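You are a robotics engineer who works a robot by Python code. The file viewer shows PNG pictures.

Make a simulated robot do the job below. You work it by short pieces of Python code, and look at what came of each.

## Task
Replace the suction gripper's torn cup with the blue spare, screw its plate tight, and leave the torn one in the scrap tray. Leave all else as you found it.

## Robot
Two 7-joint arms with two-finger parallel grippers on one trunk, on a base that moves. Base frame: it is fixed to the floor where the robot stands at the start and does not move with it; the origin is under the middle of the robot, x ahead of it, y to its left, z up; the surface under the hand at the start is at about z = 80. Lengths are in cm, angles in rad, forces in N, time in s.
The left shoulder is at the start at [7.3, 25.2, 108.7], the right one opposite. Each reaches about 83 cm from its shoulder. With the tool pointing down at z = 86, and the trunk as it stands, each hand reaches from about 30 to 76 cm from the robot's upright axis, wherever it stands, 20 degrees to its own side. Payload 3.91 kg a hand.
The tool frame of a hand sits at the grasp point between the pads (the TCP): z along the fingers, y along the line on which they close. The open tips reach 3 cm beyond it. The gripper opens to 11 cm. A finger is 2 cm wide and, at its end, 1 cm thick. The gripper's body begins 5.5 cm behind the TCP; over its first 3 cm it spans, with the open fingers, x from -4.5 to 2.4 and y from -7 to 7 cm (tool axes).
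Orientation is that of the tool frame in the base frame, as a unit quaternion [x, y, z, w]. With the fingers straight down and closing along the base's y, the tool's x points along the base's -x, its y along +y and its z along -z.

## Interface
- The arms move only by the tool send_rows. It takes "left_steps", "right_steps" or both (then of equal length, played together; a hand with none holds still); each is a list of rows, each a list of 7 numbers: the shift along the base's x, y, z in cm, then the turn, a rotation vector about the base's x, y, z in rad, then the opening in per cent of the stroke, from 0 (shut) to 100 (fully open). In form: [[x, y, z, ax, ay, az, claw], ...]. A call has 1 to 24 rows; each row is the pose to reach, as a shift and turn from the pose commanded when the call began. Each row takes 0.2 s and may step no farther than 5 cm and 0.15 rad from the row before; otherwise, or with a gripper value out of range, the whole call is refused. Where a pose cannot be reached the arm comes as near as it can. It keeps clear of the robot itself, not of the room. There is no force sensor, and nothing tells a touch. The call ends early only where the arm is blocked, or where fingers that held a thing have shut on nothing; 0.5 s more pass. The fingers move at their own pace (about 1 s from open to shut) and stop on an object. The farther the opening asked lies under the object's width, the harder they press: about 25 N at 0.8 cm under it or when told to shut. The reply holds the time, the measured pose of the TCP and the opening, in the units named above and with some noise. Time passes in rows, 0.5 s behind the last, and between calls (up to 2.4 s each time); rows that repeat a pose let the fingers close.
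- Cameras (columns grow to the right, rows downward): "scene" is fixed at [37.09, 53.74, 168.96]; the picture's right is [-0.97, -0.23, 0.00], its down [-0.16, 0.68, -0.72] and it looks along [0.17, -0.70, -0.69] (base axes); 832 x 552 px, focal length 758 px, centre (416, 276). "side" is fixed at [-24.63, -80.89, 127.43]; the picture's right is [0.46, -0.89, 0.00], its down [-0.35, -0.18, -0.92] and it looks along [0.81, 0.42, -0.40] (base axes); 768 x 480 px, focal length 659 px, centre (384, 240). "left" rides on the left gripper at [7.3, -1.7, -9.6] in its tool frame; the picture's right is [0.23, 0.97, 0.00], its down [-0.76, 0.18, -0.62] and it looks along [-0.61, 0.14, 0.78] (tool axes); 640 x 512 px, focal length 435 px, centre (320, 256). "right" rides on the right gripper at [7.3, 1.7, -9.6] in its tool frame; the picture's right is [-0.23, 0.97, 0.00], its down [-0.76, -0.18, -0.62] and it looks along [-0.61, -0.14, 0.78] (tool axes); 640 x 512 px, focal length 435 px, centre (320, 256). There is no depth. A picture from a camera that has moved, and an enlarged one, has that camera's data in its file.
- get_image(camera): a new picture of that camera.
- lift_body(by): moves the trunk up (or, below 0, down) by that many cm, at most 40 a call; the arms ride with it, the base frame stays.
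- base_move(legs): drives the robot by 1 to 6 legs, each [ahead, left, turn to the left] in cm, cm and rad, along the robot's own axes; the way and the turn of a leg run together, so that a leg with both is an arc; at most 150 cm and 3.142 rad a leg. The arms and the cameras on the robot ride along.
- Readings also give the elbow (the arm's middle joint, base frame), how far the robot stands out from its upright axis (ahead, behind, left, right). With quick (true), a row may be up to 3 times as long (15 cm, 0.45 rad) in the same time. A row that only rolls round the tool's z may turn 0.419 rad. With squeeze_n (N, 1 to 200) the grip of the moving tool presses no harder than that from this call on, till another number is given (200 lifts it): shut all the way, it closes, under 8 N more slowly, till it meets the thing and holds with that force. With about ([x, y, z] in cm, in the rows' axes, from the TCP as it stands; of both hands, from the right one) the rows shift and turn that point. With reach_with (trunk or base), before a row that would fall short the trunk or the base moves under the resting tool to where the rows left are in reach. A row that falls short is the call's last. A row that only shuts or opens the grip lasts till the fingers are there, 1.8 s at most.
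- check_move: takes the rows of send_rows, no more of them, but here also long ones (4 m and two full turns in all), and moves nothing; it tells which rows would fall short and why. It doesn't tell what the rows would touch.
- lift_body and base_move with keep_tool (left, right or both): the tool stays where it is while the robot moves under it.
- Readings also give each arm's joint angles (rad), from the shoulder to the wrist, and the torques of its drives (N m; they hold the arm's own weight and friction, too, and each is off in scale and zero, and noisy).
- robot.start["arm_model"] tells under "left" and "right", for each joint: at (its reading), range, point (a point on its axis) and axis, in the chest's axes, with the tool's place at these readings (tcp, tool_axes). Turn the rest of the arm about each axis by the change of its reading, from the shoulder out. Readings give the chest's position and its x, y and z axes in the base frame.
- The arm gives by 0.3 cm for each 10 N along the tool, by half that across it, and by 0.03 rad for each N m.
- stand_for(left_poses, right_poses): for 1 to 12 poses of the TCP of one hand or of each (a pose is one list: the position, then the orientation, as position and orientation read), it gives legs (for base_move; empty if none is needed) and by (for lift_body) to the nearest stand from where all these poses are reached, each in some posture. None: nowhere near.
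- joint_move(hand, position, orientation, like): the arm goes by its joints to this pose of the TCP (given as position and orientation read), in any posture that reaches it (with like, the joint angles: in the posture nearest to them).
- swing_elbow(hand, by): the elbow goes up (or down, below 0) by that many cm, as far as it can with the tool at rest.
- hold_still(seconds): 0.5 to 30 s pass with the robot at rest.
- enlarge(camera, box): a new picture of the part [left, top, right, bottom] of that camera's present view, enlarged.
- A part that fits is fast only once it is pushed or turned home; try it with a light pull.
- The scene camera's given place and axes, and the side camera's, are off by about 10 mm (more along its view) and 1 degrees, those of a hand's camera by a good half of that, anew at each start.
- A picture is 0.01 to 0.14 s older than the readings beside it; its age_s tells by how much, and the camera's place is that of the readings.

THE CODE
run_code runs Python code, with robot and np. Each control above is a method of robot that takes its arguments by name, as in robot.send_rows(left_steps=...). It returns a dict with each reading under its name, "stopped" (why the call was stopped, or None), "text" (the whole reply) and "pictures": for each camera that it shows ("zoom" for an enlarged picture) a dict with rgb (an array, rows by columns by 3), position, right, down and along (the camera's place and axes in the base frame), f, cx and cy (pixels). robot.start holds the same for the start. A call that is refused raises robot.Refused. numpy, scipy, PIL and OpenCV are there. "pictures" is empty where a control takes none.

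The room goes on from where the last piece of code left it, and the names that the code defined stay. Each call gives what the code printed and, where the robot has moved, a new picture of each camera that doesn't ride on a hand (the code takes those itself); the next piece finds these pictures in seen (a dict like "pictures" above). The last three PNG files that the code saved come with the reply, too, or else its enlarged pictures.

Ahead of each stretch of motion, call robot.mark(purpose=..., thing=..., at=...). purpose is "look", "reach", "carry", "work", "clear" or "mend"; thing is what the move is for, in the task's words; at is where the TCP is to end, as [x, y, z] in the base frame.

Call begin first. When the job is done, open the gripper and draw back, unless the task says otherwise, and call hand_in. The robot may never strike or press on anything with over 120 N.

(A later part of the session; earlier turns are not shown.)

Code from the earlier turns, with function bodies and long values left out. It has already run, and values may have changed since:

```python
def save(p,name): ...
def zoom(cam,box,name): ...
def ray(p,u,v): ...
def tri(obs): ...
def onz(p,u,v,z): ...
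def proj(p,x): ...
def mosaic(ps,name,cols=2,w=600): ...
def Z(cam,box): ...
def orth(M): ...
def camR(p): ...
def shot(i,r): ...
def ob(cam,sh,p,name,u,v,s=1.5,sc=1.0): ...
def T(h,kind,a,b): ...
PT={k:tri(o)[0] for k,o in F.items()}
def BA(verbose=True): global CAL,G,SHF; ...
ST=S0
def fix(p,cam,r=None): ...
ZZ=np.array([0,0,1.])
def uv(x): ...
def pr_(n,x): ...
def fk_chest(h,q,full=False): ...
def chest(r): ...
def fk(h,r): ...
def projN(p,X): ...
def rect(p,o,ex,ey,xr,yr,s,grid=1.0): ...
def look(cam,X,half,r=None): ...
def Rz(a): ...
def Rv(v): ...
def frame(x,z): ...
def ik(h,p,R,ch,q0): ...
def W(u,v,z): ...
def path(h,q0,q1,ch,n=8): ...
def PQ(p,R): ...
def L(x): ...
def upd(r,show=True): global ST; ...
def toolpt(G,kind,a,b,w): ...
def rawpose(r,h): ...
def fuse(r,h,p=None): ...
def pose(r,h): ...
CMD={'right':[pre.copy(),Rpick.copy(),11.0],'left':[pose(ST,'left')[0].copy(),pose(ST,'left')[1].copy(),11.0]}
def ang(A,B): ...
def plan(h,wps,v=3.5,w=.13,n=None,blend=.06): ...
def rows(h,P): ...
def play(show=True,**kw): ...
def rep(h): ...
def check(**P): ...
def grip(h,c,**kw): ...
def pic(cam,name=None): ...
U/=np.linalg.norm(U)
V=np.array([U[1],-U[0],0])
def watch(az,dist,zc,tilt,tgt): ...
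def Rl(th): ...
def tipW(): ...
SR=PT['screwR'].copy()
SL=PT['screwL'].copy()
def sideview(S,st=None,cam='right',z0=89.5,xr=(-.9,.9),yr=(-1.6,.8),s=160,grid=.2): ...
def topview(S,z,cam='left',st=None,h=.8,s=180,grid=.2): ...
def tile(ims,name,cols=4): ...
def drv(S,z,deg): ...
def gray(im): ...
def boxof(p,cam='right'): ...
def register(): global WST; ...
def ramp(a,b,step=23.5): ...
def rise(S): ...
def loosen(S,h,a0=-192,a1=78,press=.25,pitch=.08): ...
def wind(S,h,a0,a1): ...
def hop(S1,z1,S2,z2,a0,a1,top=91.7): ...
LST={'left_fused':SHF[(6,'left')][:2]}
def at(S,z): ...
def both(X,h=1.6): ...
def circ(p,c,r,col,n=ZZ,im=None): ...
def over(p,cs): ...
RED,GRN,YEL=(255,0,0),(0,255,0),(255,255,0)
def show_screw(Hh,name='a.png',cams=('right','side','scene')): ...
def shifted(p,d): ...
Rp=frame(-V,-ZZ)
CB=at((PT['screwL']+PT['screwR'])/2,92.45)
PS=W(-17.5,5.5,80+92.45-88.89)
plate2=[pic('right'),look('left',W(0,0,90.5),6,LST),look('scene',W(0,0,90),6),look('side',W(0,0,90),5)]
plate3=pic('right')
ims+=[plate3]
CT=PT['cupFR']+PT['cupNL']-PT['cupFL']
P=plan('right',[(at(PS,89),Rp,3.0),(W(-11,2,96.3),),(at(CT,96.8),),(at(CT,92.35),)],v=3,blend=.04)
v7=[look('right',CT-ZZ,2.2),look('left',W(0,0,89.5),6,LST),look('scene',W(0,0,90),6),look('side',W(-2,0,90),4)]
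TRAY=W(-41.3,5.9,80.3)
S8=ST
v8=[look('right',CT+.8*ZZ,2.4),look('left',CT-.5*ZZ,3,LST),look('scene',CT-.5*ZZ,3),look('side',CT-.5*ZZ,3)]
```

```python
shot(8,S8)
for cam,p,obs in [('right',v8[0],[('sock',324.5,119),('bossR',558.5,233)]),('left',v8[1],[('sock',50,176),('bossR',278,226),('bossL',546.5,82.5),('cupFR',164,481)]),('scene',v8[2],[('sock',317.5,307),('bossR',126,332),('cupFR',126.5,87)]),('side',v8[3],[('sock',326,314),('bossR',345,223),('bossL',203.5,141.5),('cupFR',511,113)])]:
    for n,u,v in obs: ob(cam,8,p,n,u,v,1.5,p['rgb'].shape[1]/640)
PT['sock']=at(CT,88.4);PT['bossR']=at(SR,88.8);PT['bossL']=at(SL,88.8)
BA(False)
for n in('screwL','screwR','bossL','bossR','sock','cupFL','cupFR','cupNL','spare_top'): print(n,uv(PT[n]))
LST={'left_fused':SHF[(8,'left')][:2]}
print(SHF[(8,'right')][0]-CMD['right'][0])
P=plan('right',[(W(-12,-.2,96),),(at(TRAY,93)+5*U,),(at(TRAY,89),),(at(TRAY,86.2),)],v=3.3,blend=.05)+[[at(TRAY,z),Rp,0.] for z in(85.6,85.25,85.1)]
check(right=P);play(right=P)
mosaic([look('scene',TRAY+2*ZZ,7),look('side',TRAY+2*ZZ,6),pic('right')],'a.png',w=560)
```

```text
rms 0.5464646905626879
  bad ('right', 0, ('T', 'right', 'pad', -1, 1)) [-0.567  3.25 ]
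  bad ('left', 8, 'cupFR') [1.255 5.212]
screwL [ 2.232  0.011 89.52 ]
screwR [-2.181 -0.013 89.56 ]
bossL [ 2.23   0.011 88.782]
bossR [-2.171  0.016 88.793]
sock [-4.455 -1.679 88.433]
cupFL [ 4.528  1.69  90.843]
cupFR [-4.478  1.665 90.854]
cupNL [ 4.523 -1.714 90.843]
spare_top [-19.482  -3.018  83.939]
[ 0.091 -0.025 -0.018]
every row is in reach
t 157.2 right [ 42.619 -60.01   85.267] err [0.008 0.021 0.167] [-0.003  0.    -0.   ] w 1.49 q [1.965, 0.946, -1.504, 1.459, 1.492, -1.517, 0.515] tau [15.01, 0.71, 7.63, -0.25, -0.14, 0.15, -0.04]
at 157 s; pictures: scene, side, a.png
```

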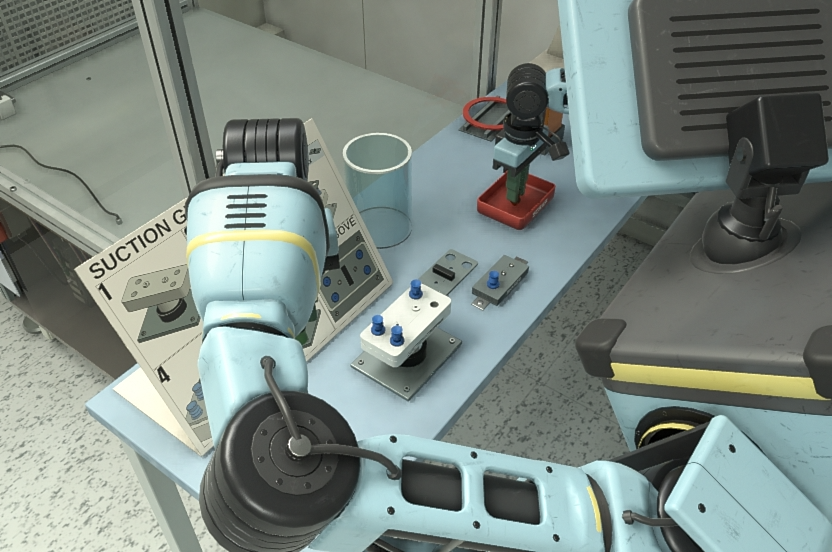

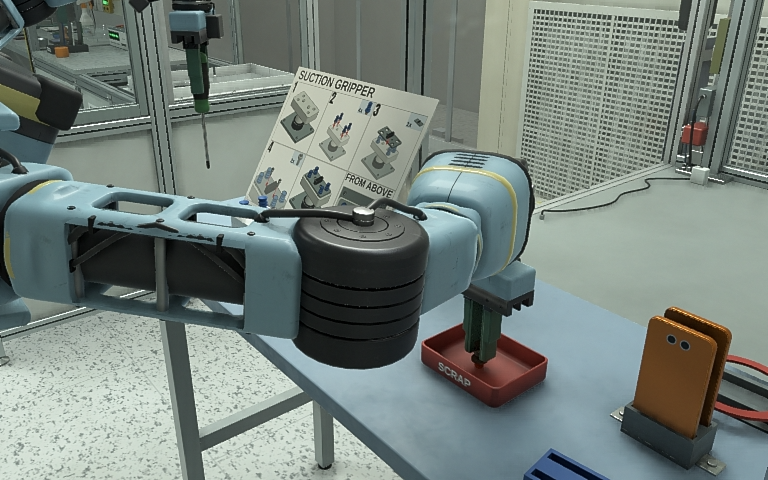

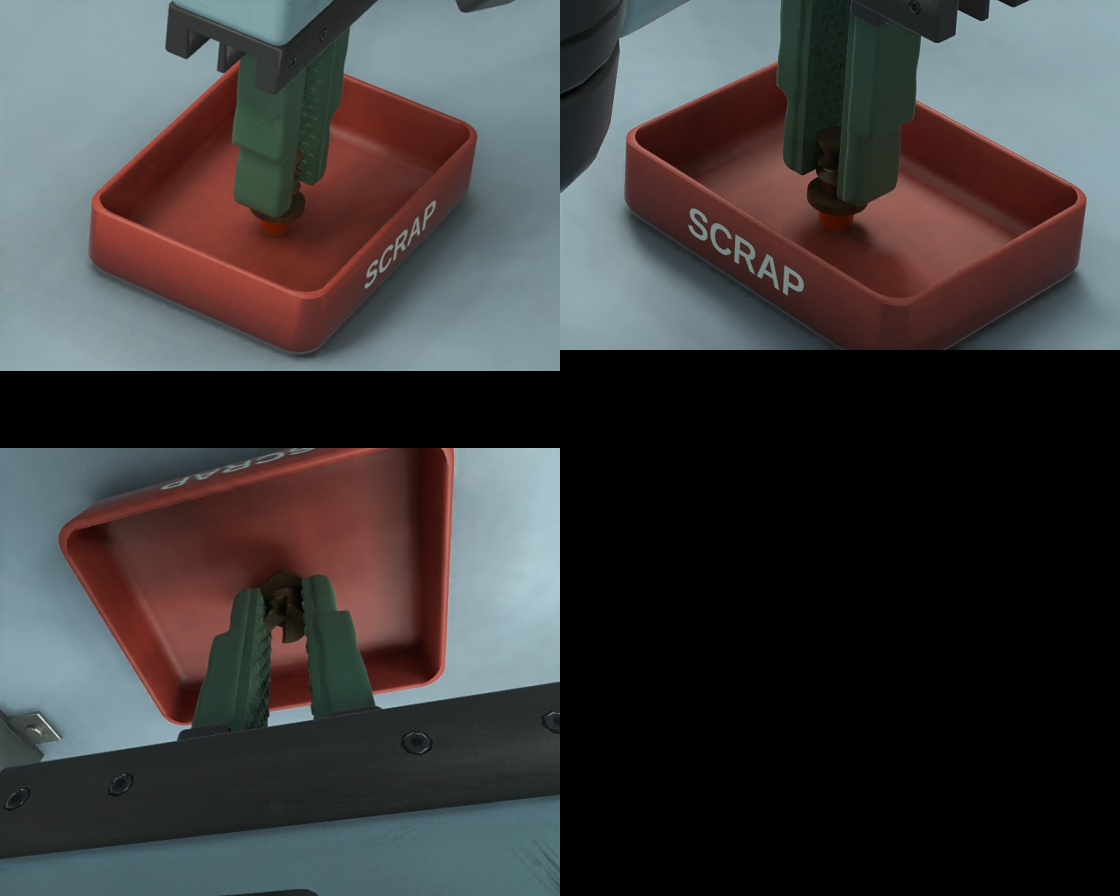

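```python
robot.mark(purpose='clear',thing='torn cup',at=L(at(TRAY,89)))
grip('right',3.0)
SP=at(PT['spare_top'],85.45)-.03*V
robot.mark(purpose='reach',thing='blue spare cup',at=L(SP))
P=plan('right',[(at(TRAY,90.5),),((at(TRAY,91.5)+at(SP,91.5))/2,),(at(SP,90.5),),(SP,)],v=3,blend=.04);print([uv(p[0]).round(1) for p in P])
play(right=P)
p=look('right',PT['spare_top']-ZZ,2.2)
mosaic([look('scene',TRAY+2*ZZ,7),over(p,[(PT['spare_top'],.75,RED),(at(PT['spare_top'],81.535),1.0,GRN)])],'a.png',w=640)
```

```text
t 157.8 right [ 42.723 -59.981  85.039] err [ 0.113  0.05  -0.061] [-0.003  0.001  0.   ] w 2.98 q [1.962, 0.944, -1.506, 1.459, 1.491, -1.513, 0.515] tau [16.32, 0.69, 8.18, 0.67, -0.04, -0.03, 0.01]
[array([-41.3,   5.9,  85.8]), array([-41.3,   5.9,  87.9]), array([-40.7,   5.6,  90.1]), array([-38.4,   4.7,  90.8]), array([-35.8,   3.6,  91. ]), array([-33.2,   2.6,  91.2]), array([-30.6,   1.5,  91.4]), array([-27.9,   0.4,  91.3]), array([-25.3,  -0.7,  91. ]), array([-22.7,  -1.7,  90.8]), array([-20.3,  -2.7,  90.3]), array([-19.5,  -3. ,  88.3]), array([-19.5,  -3. ,  86.2]), array([-19.5,  -3. ,  85.5])]
t 161.0 right [ 43.195 -36.515  85.377] err [-0.014 -0.058 -0.073] [-0.002  0.001  0.   ] w 2.98 q [2.0, 0.686, -1.564, 1.902, 1.471, -1.543, 1.218] tau [15.85, 0.46, 8.1, 0.49, -0.05, 0.05, -0.08]
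at 161 s; pictures: scene, side, a.png
```

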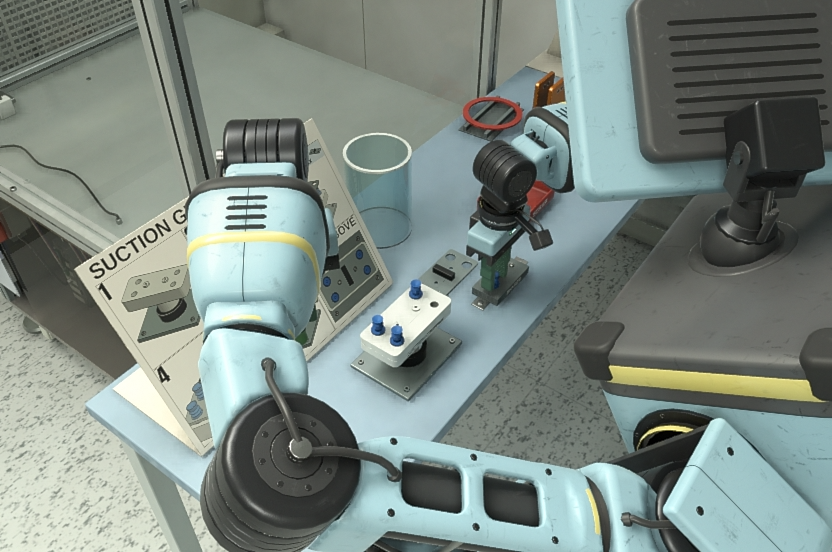

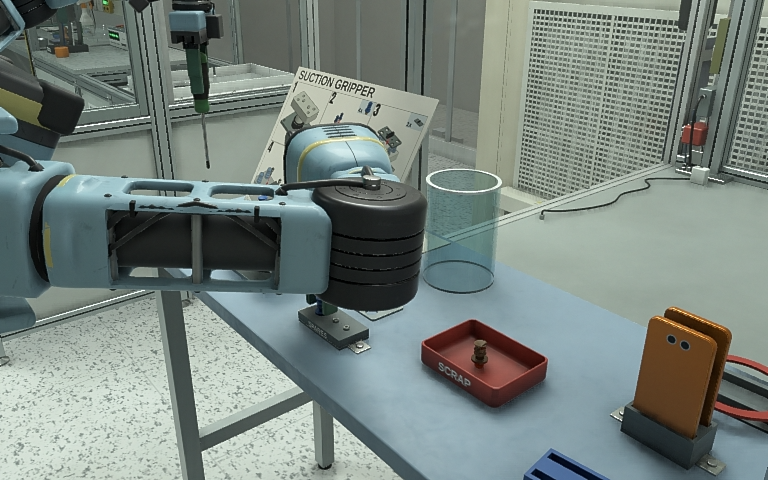

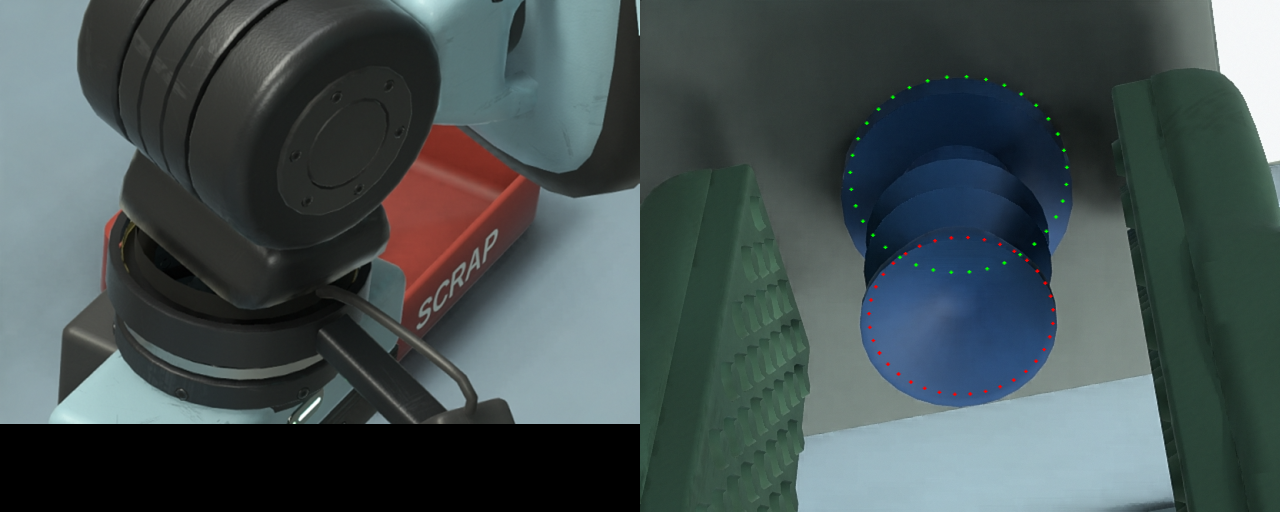

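```python
grip('right',0,squeeze_n=20)
hp,hR=pose(ST,'right');cupb=hR.T@(at(PT['spare_top'],81.535)-.02*U-hp);print(cupb)
SK=PT['sock'].copy();tg=SK-Rp@cupb-.05*V-.02*U
robot.mark(purpose='carry',thing='blue spare cup',at=L(tg))
P=[[SP+z*ZZ,Rp,0.] for z in(.3,.8,1.6)];c0_=CMD['right'];CMD['right']=P[-1]
P+=plan('right',[(at(SP,91),),(W(-12,-2.4,96.2),),(at(tg,96.2),),(tg+1.4*ZZ,)],v=2.6,blend=.04);CMD['right']=c0_;print([uv(p[0]).round(1) for p in P])
play(right=P)
def show_cup():
    hp,hR=pose(ST,'right');b=hp+hR@cupb;cs=[(SK,.66,RED),(b,1.05,GRN),(b+2.4*ZZ,.8,YEL),(b-.8*ZZ,.6,GRN)];print(uv(b),uv(SK))
    ps=[look('right',SK+1.2*ZZ,2.2),look('left',SK+1*ZZ,2.5,LST),look('scene',SK+ZZ,2),look('side',SK+ZZ,2)];mosaic([over(p,cs) for p in ps],'a.png',w=640);return ps
ps=show_cup()
```

```text
t 161.7 right [ 43.182 -36.531  85.52 ] err [-0.026 -0.075  0.07 ] [-0.003  0.002  0.   ] w 1.47 q [2.002, 0.686, -1.564, 1.902, 1.473, -1.545, 1.218] tau [15.92, -0.08, 8.11, 0.47, 0.02, -0.12, 0.0]
[-0.026  0.072  3.985]
[array([-19.5,  -3. ,  85.8]), array([-19.5,  -3. ,  86.2]), array([-19.5,  -3. ,  87. ]), array([-19.5,  -3. ,  87.7]), array([-19.5,  -3. ,  89.6]), array([-18.5,  -3. ,  91.6]), array([-16.5,  -2.8,  93.1]), array([-14.4,  -2.6,  94.6]), array([-12.2,  -2.4,  95.9]), array([-9.8, -2.2, 96.2]), array([-7.3, -2. , 96.2]), array([-5. , -1.8, 95.9]), array([-4.6, -1.8, 94.4]), array([-4.5, -1.8, 93.8])]
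t 164.9 right [ 50.481 -23.317  93.744] err [ 0.073 -0.01  -0.074] [-0.002  0.001  0.   ] w 1.47 q [2.147, 0.25, -1.499, 1.606, 1.611, -1.653, 1.36] tau [17.66, 0.39, 8.46, -0.57, 0.02, -0.1, -0.03]
[-4.464 -1.657 89.759] [-4.455 -1.679 88.433]
at 165 s; pictures: scene, side, a.png
```

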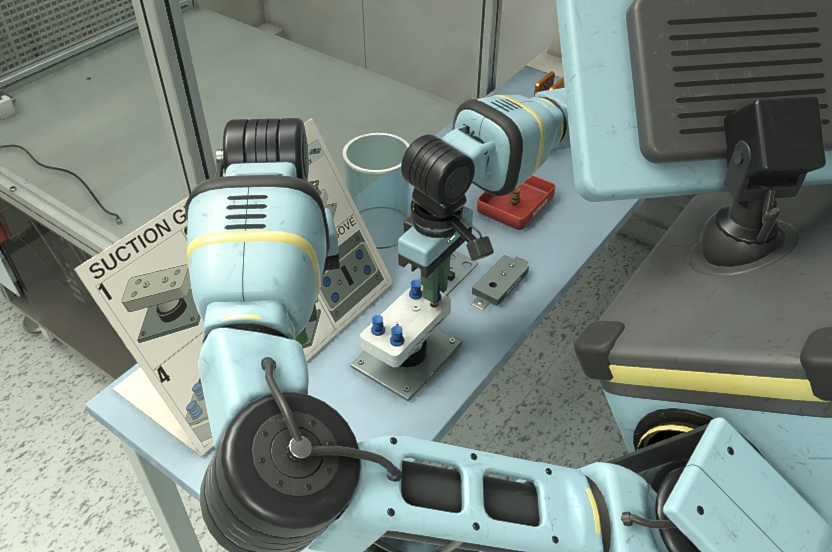

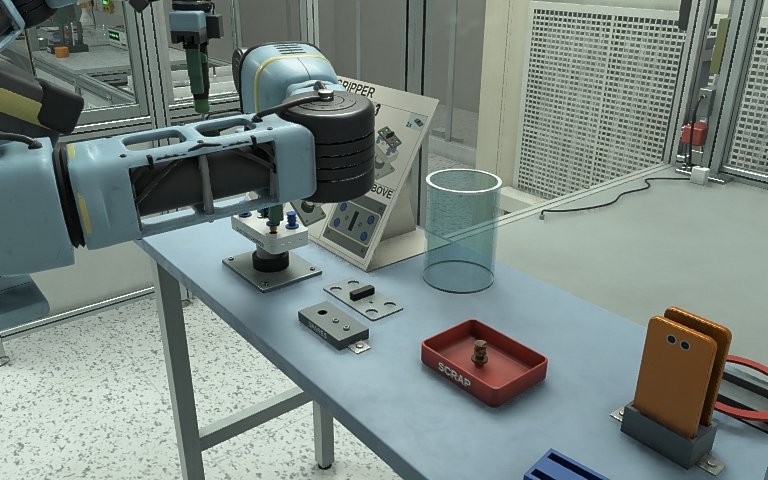

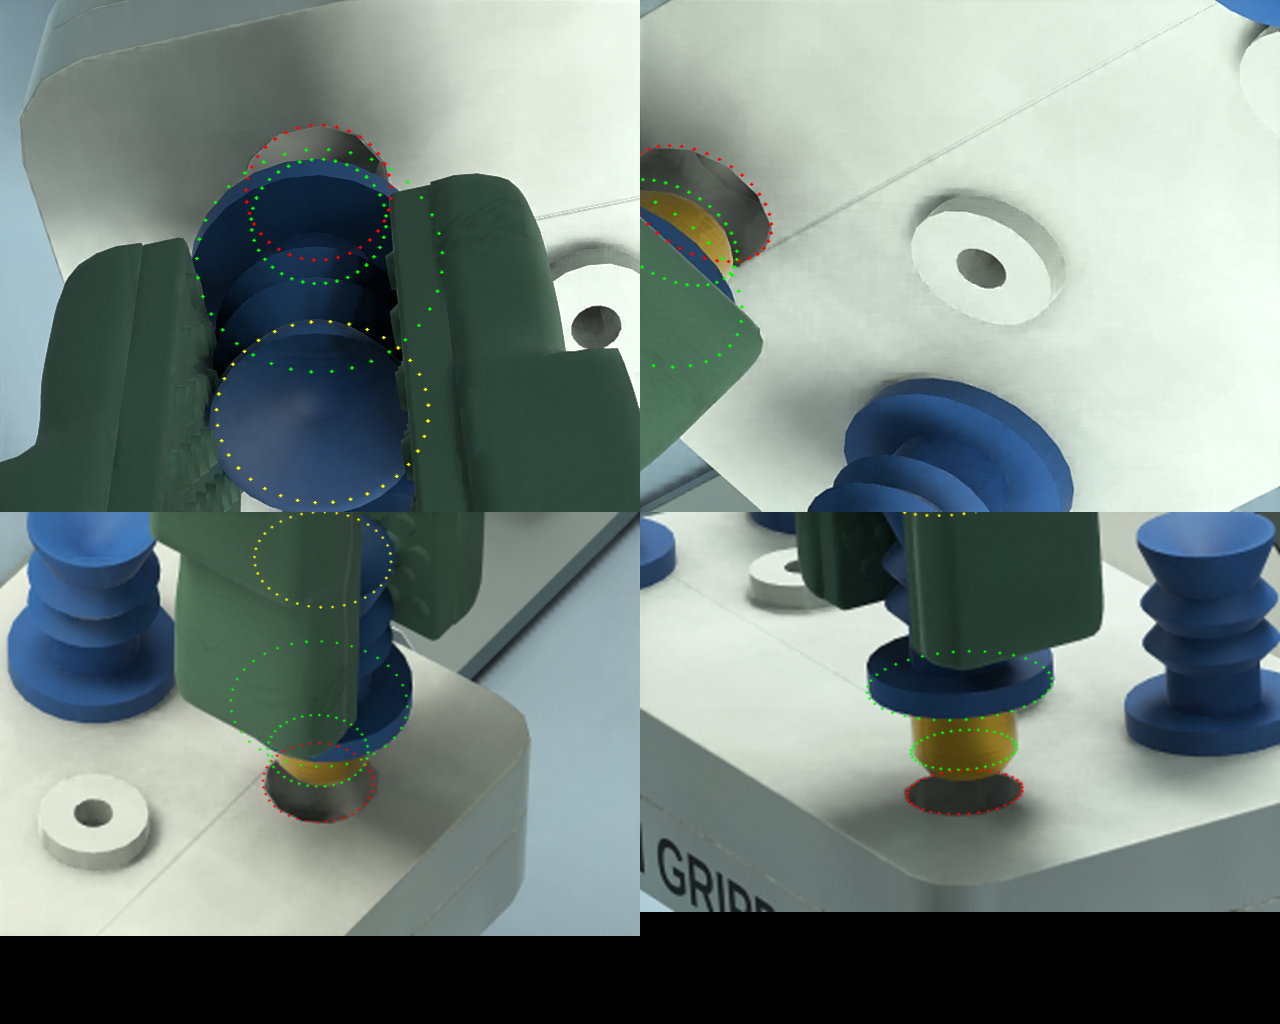

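```python
tg=tg+.045*U-.02*V
robot.mark(purpose='work',thing='blue spare cup',at=L(tg-.4*ZZ))
play(right=[[tg+z*ZZ,Rp,0.] for z in(1.2,.95,.7,.45,.2,0,-.2,-.4)])
ps=show_cup();seatimg=ps[3]
```

```text
t 166.6 right [ 50.302 -23.273  92.357] err [-0.105 -0.015  0.339] [-0.002 -0.001  0.001] w 1.47 q [2.122, 0.251, -1.511, 1.614, 1.587, -1.635, 1.363] tau [14.55, -0.2, 6.37, 0.16, -0.08, 0.23, 0.02]
[-4.494 -1.834 88.372] [-4.455 -1.679 88.433]
at 167 s; pictures: scene, side, a.png
```

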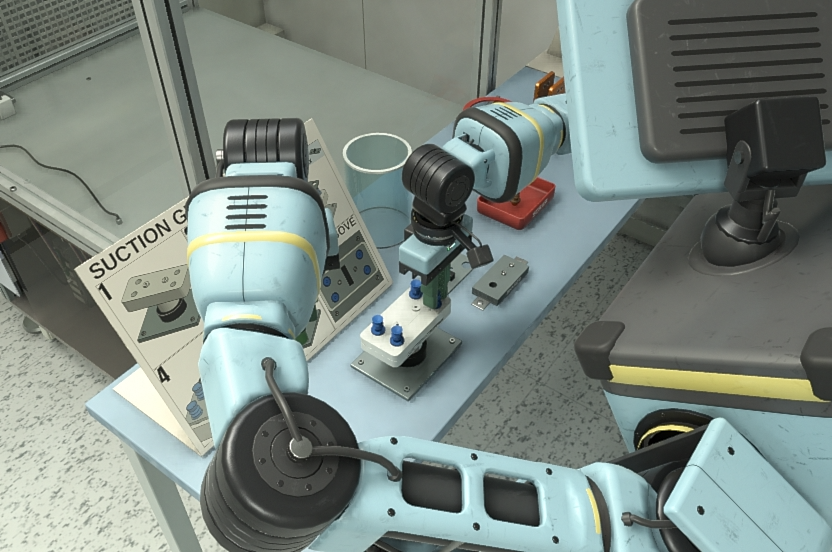

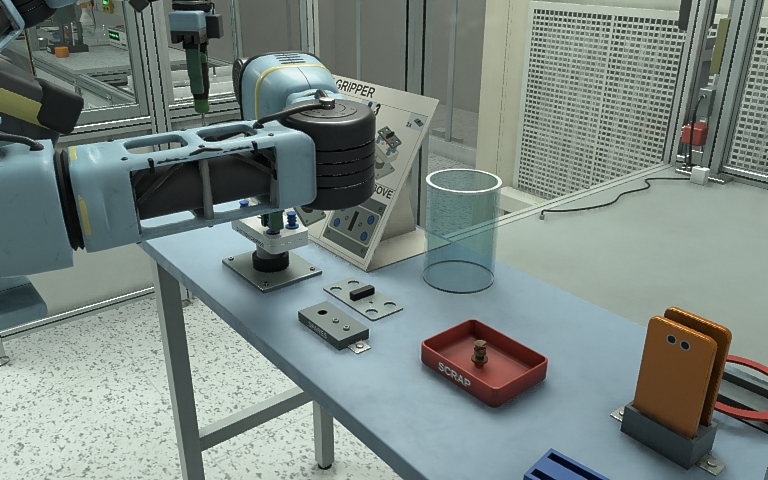

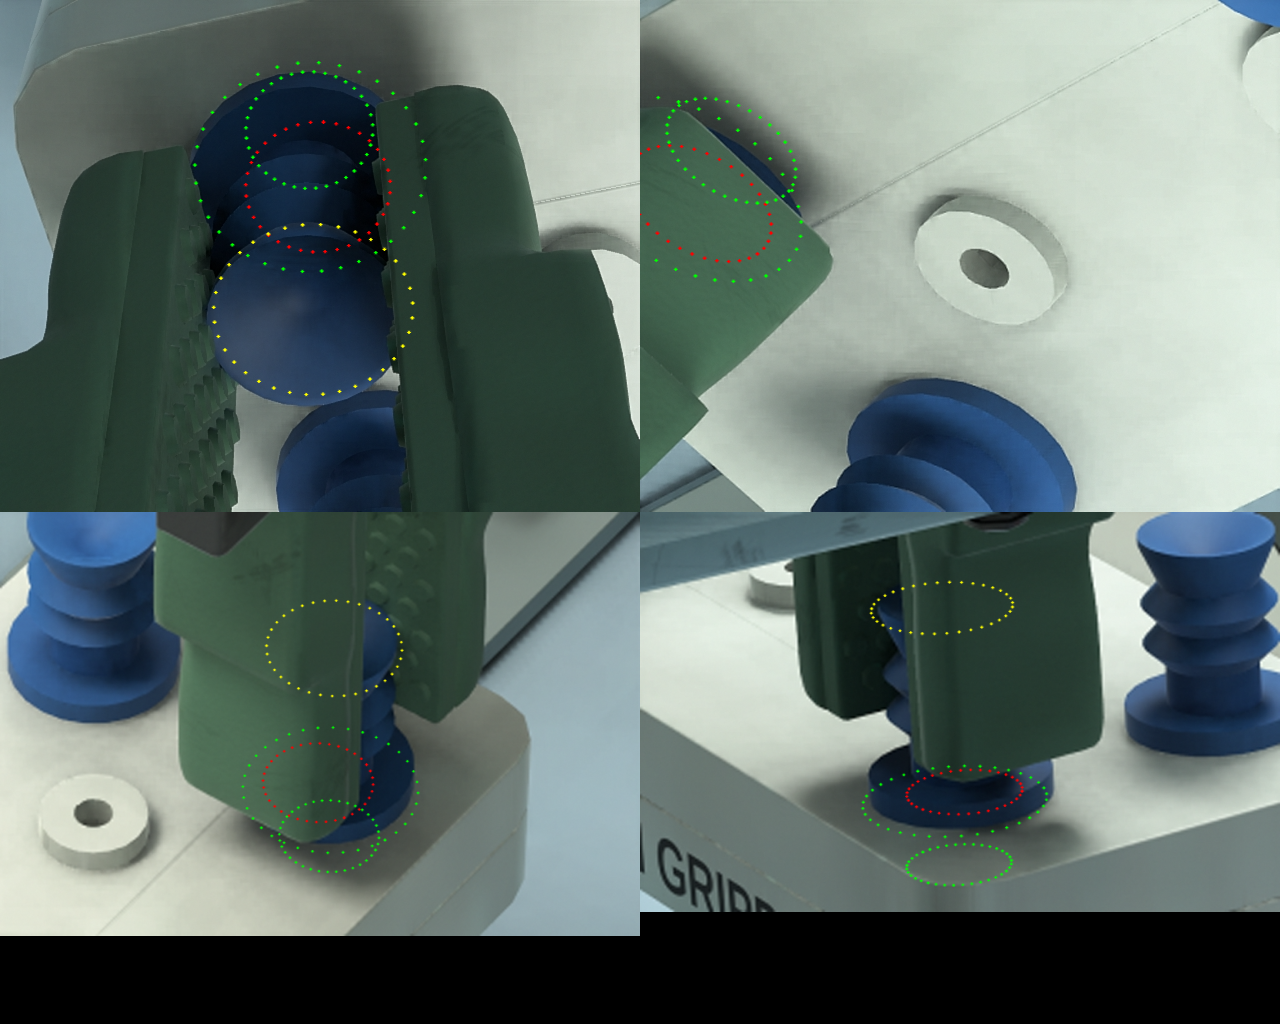

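```python
play(right=[[tg+z*ZZ,Rp,0.] for z in(-.1,.17)])
pullimg=look('side',SK+ZZ,2)
cs=[(SK,1.05,RED),(SK+3.4*V,1.05,RED)]
mosaic([over(seatimg,cs),over(pullimg,cs)],'a.png',w=768)
```

```text
t 167.3 right [ 50.368 -23.266  92.537] err [-0.039 -0.008 -0.051] [-0.002  0.001  0.001] w 1.47 q [2.126, 0.251, -1.508, 1.614, 1.59, -1.641, 1.363] tau [18.33, -0.65, 8.44, -0.39, 0.1, -0.14, -0.02]
at 167 s; pictures: scene, side, a.png
```

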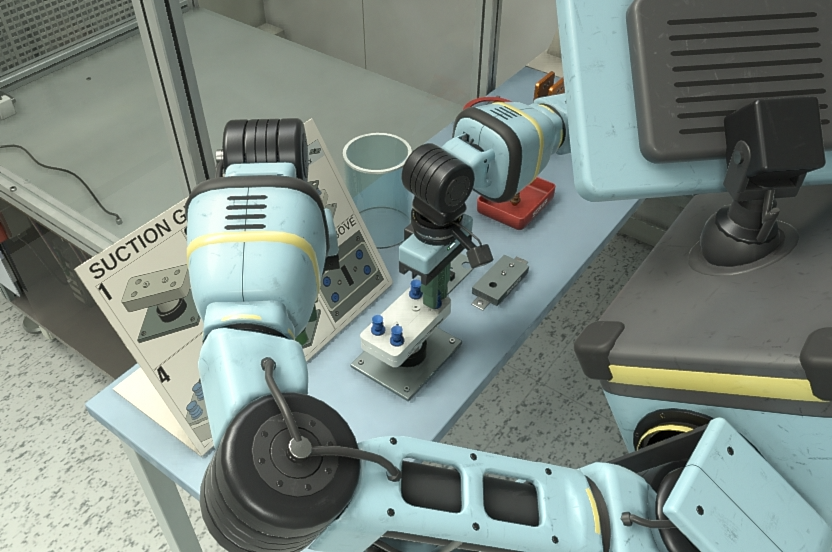

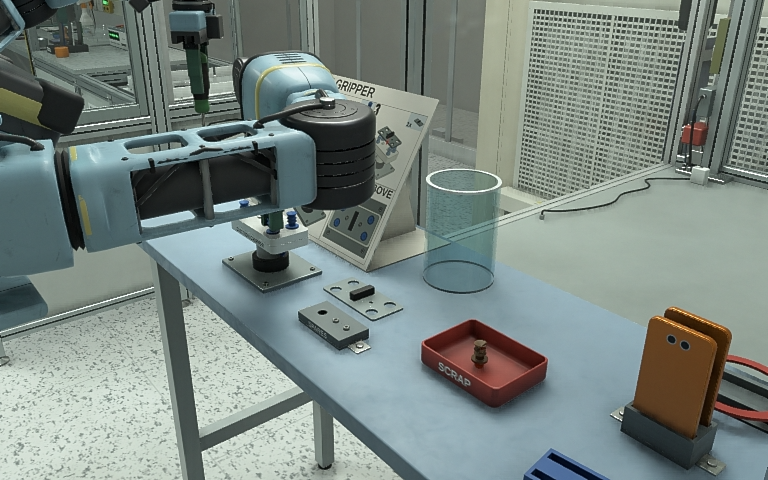

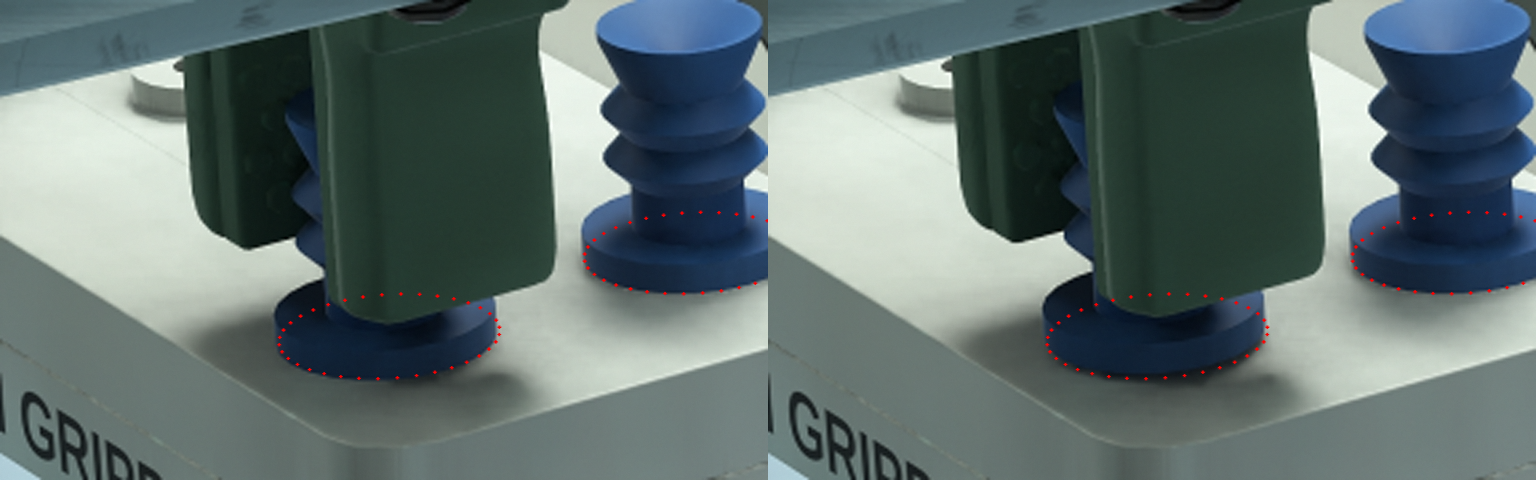

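```python
play(right=[[tg+z*ZZ,Rp,0.] for z in(.32,)])
pull2=look('side',SK+ZZ,2)
mosaic([over(pullimg,cs),over(pull2,cs)],'a.png',w=768)
```

```text
t 167.8 right [ 50.413 -23.241  92.598] err [ 0.006  0.017 -0.139] [-0.002  0.001  0.001] w 1.47 q [2.126, 0.251, -1.506, 1.613, 1.592, -1.642, 1.363] tau [18.3, -0.78, 8.8, -0.48, 0.08, -0.13, -0.04]
at 168 s; pictures: scene, side, a.png
```

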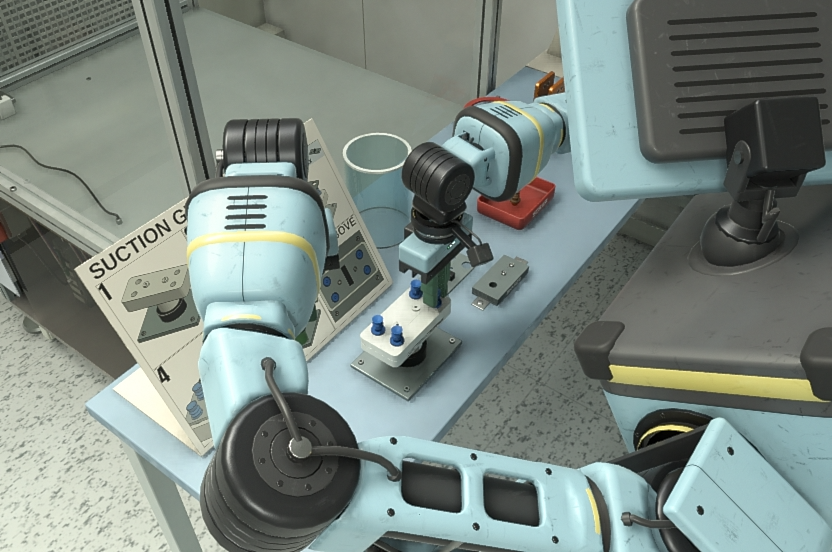

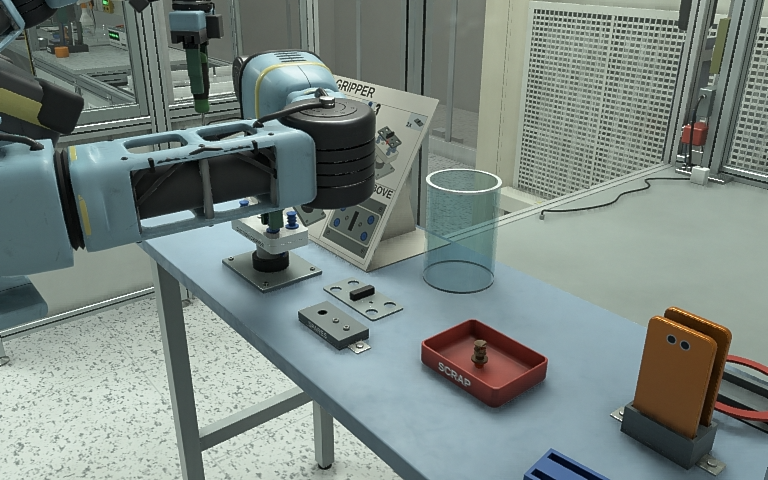

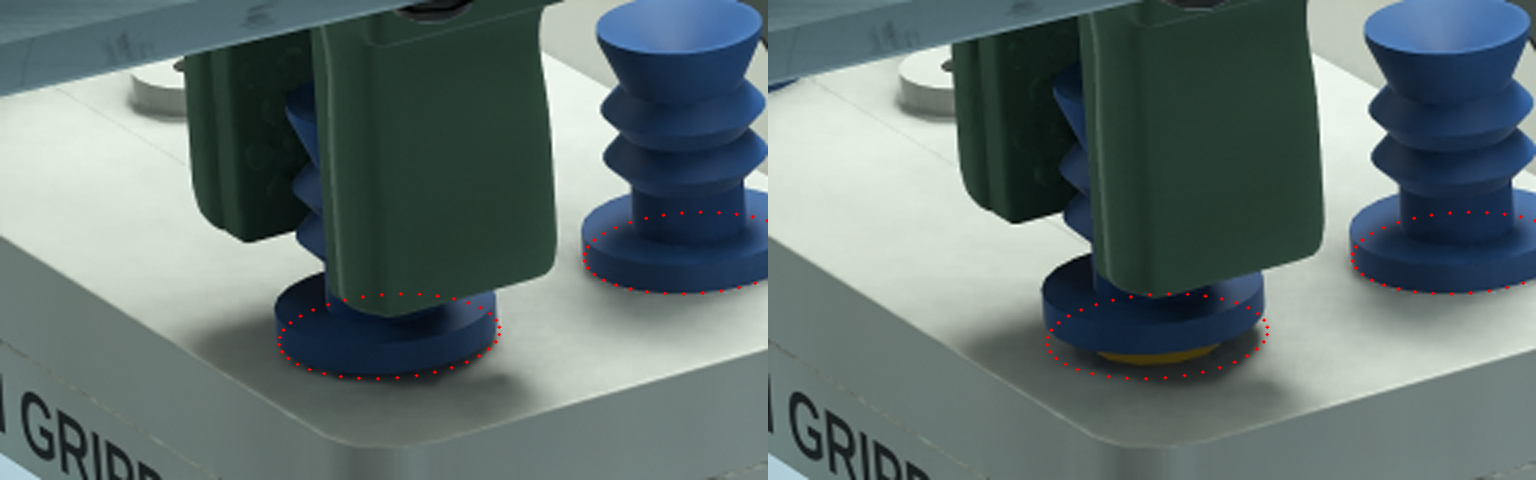

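```python
tg=tg+.02*V
play(right=[[tg+z*ZZ,Rp,0.] for z in(.8,1.3,1.0,.6,.25,-.1,-.45,-.75,-.95)],squeeze_n=200)
seat2=look('side',SK+ZZ,2);r2=look('right',SK+1.2*ZZ,2.2)
mosaic([over(seatimg,cs),over(seat2,cs),ps[0],r2],'a.png',w=640)
```

```text
t 169.8 right [ 50.419 -23.329  92.293] err [-0.007 -0.063  0.826] [-0.001 -0.002  0.001] w 1.47 q [2.129, 0.253, -1.522, 1.611, 1.593, -1.625, 1.36] tau [10.26, -0.18, 2.62, -0.66, -0.5, 0.27, -0.04]
at 170 s; pictures: scene, side, a.png
```

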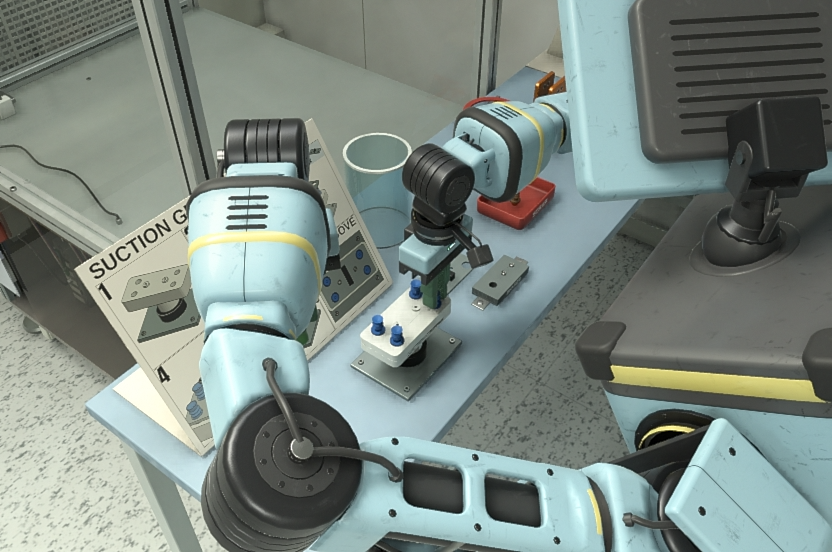

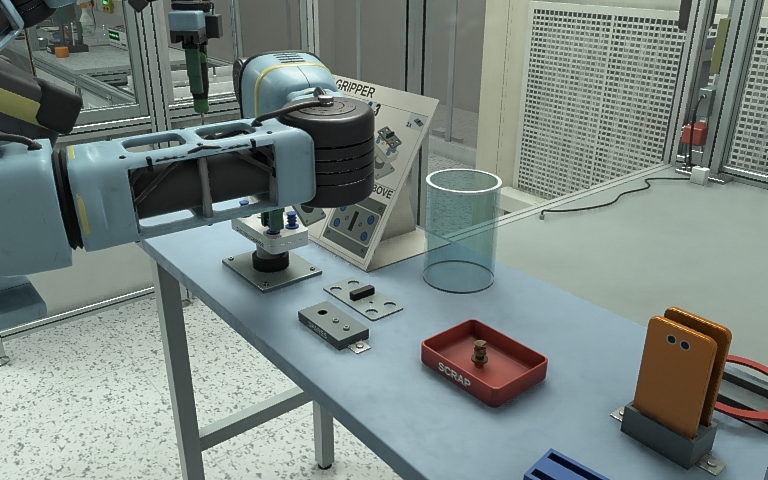

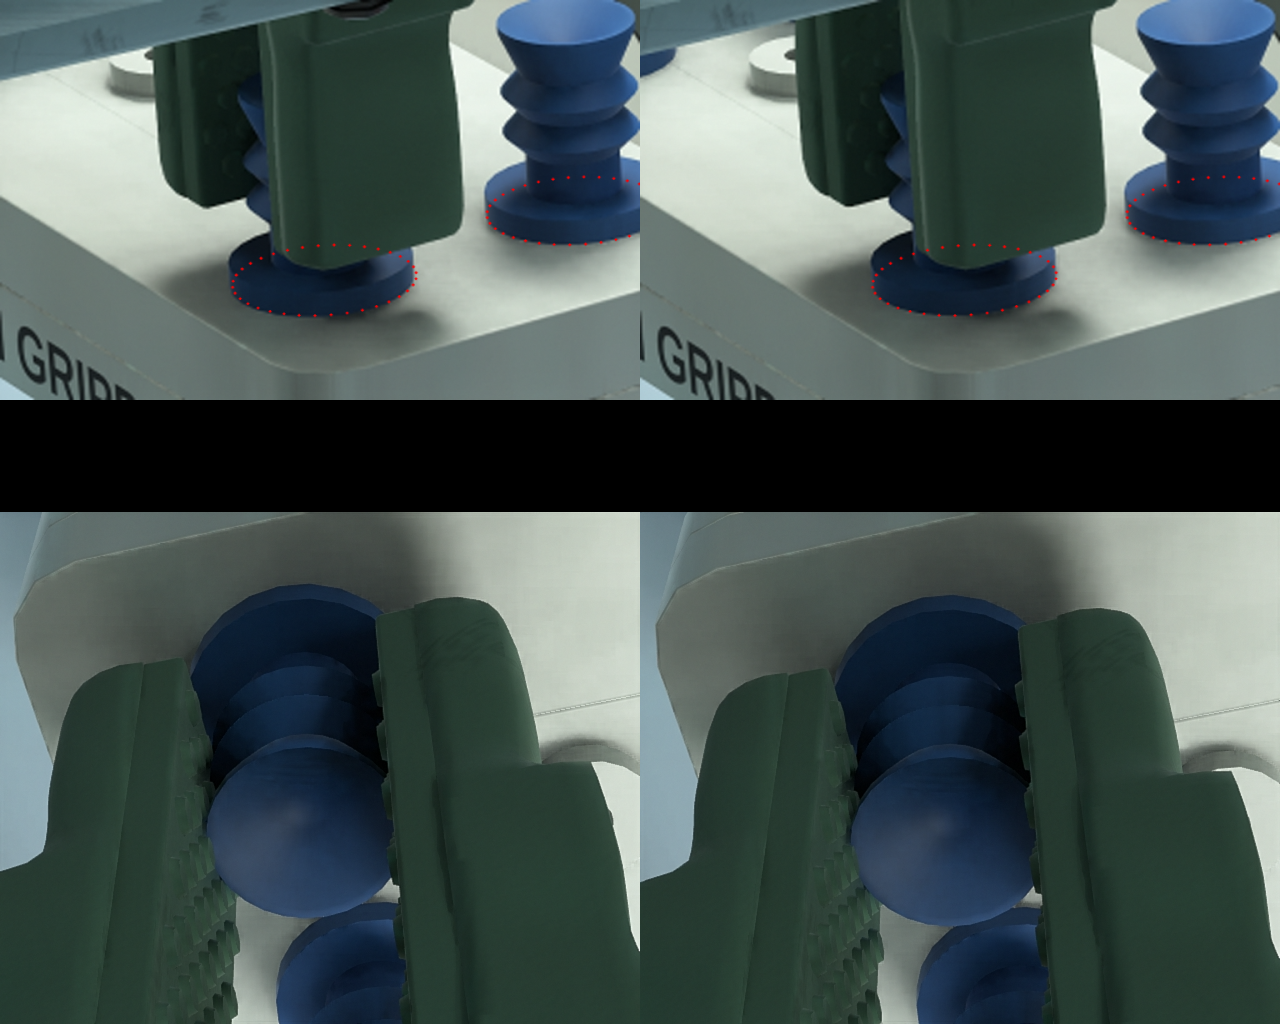

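```python
play(right=[[tg+z*ZZ,Rp,0.] for z in(-.5,-.1,.2)])
pull3=look('side',SK+ZZ,2)
mosaic([over(seat2,cs),over(pull3,cs)],'a.png',w=768)
```

```text
t 170.7 right [ 50.458 -23.357  92.448] err [ 0.032 -0.091 -0.169] [-0.001  0.003  0.001] w 1.47 q [2.131, 0.253, -1.517, 1.611, 1.599, -1.632, 1.36] tau [19.03, 0.91, 8.55, -0.6, -0.31, -0.37, -0.01]
at 171 s; pictures: scene, side, a.png
```

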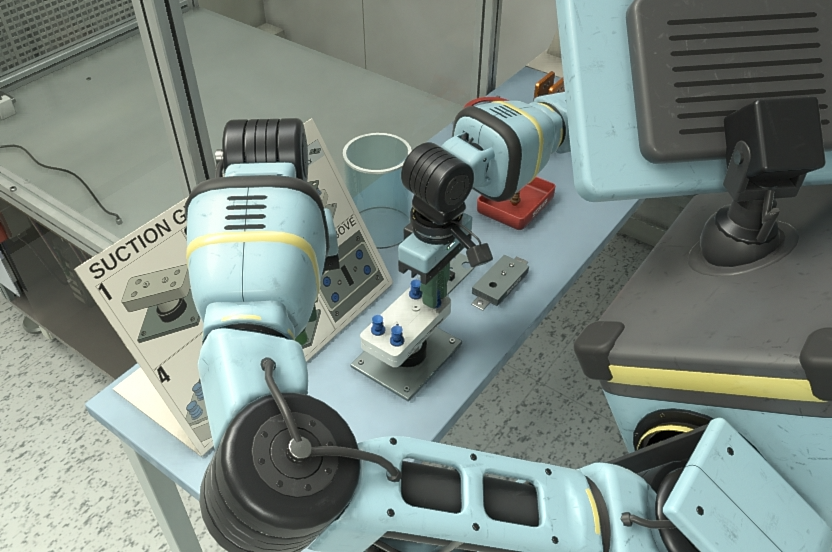

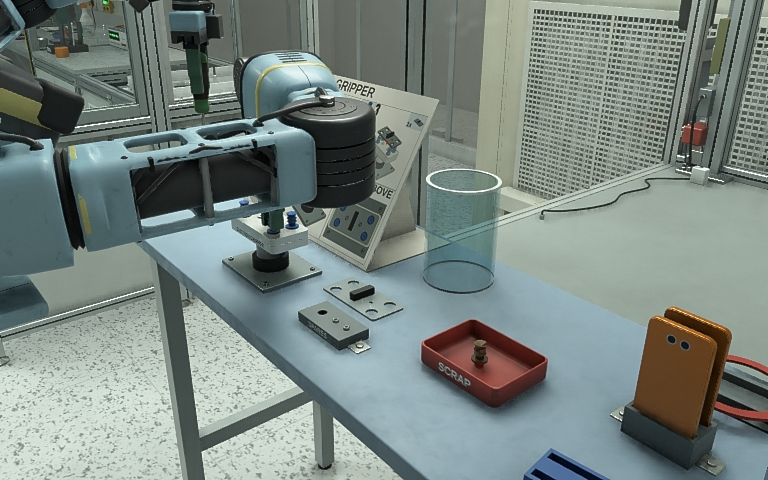

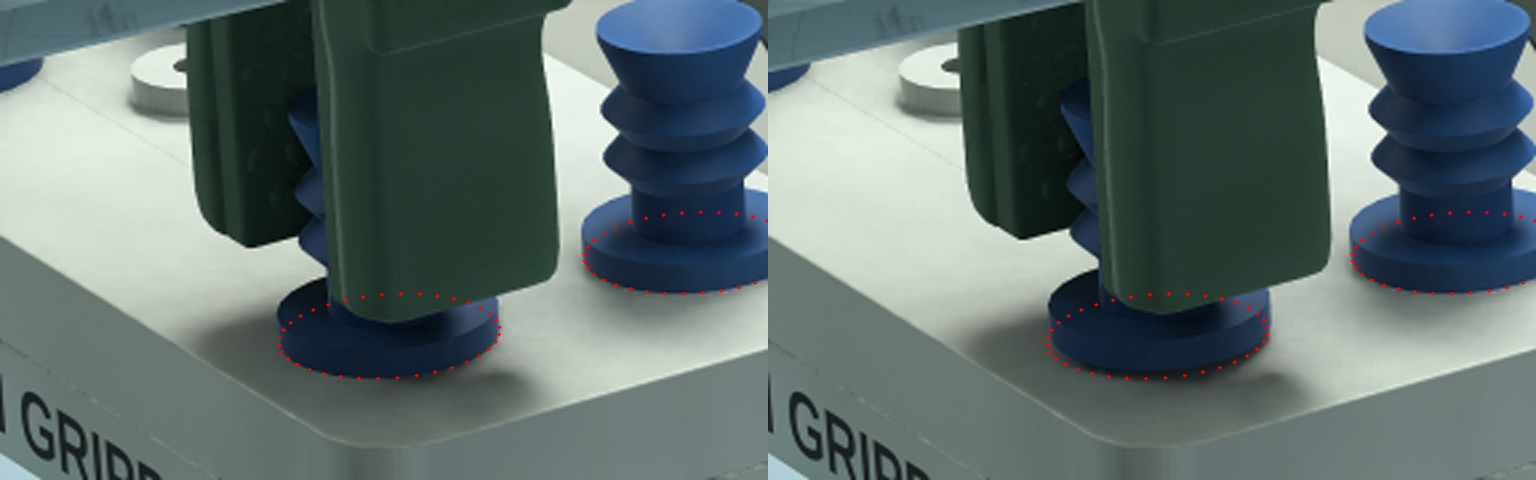

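```python
tg=tg-.01*V+.02*U
play(right=[[tg+z*ZZ,Rp,0.] for z in(.7,1.2,.9,.5,.15,-.2,-.5,-.7,-.4,-.1)])
seat3=look('side',SK+ZZ,2)
robot.mark(purpose='clear',thing='blue spare cup',at=L(tg+4*ZZ))
grip('right',3.0)
seat4=look('side',SK+ZZ,2)
mosaic([over(seat3,cs),over(seat4,cs),over(look('scene',SK+ZZ,2),cs),over(look('right',SK+1.2*ZZ,2.2),cs)],'a.png',w=640)
```

```text
t 173.1 right [ 50.495 -23.244  92.394] err [ 0.07  -0.     0.077] [-0.003  0.002  0.001] w 1.47 q [2.124, 0.251, -1.513, 1.611, 1.59, -1.635, 1.361] tau [17.9, -0.73, 8.21, -0.26, 0.13, -0.23, -0.01]
t 173.7 right [ 50.497 -23.249  92.387] err [ 0.072 -0.005  0.069] [-0.003  0.003  0.001] w 2.98 q [2.124, 0.251, -1.513, 1.611, 1.59, -1.635, 1.361] tau [17.9, -0.2, 8.36, -0.12, 0.02, -0.08, -0.02]
at 174 s; pictures: scene, side, a.png
```

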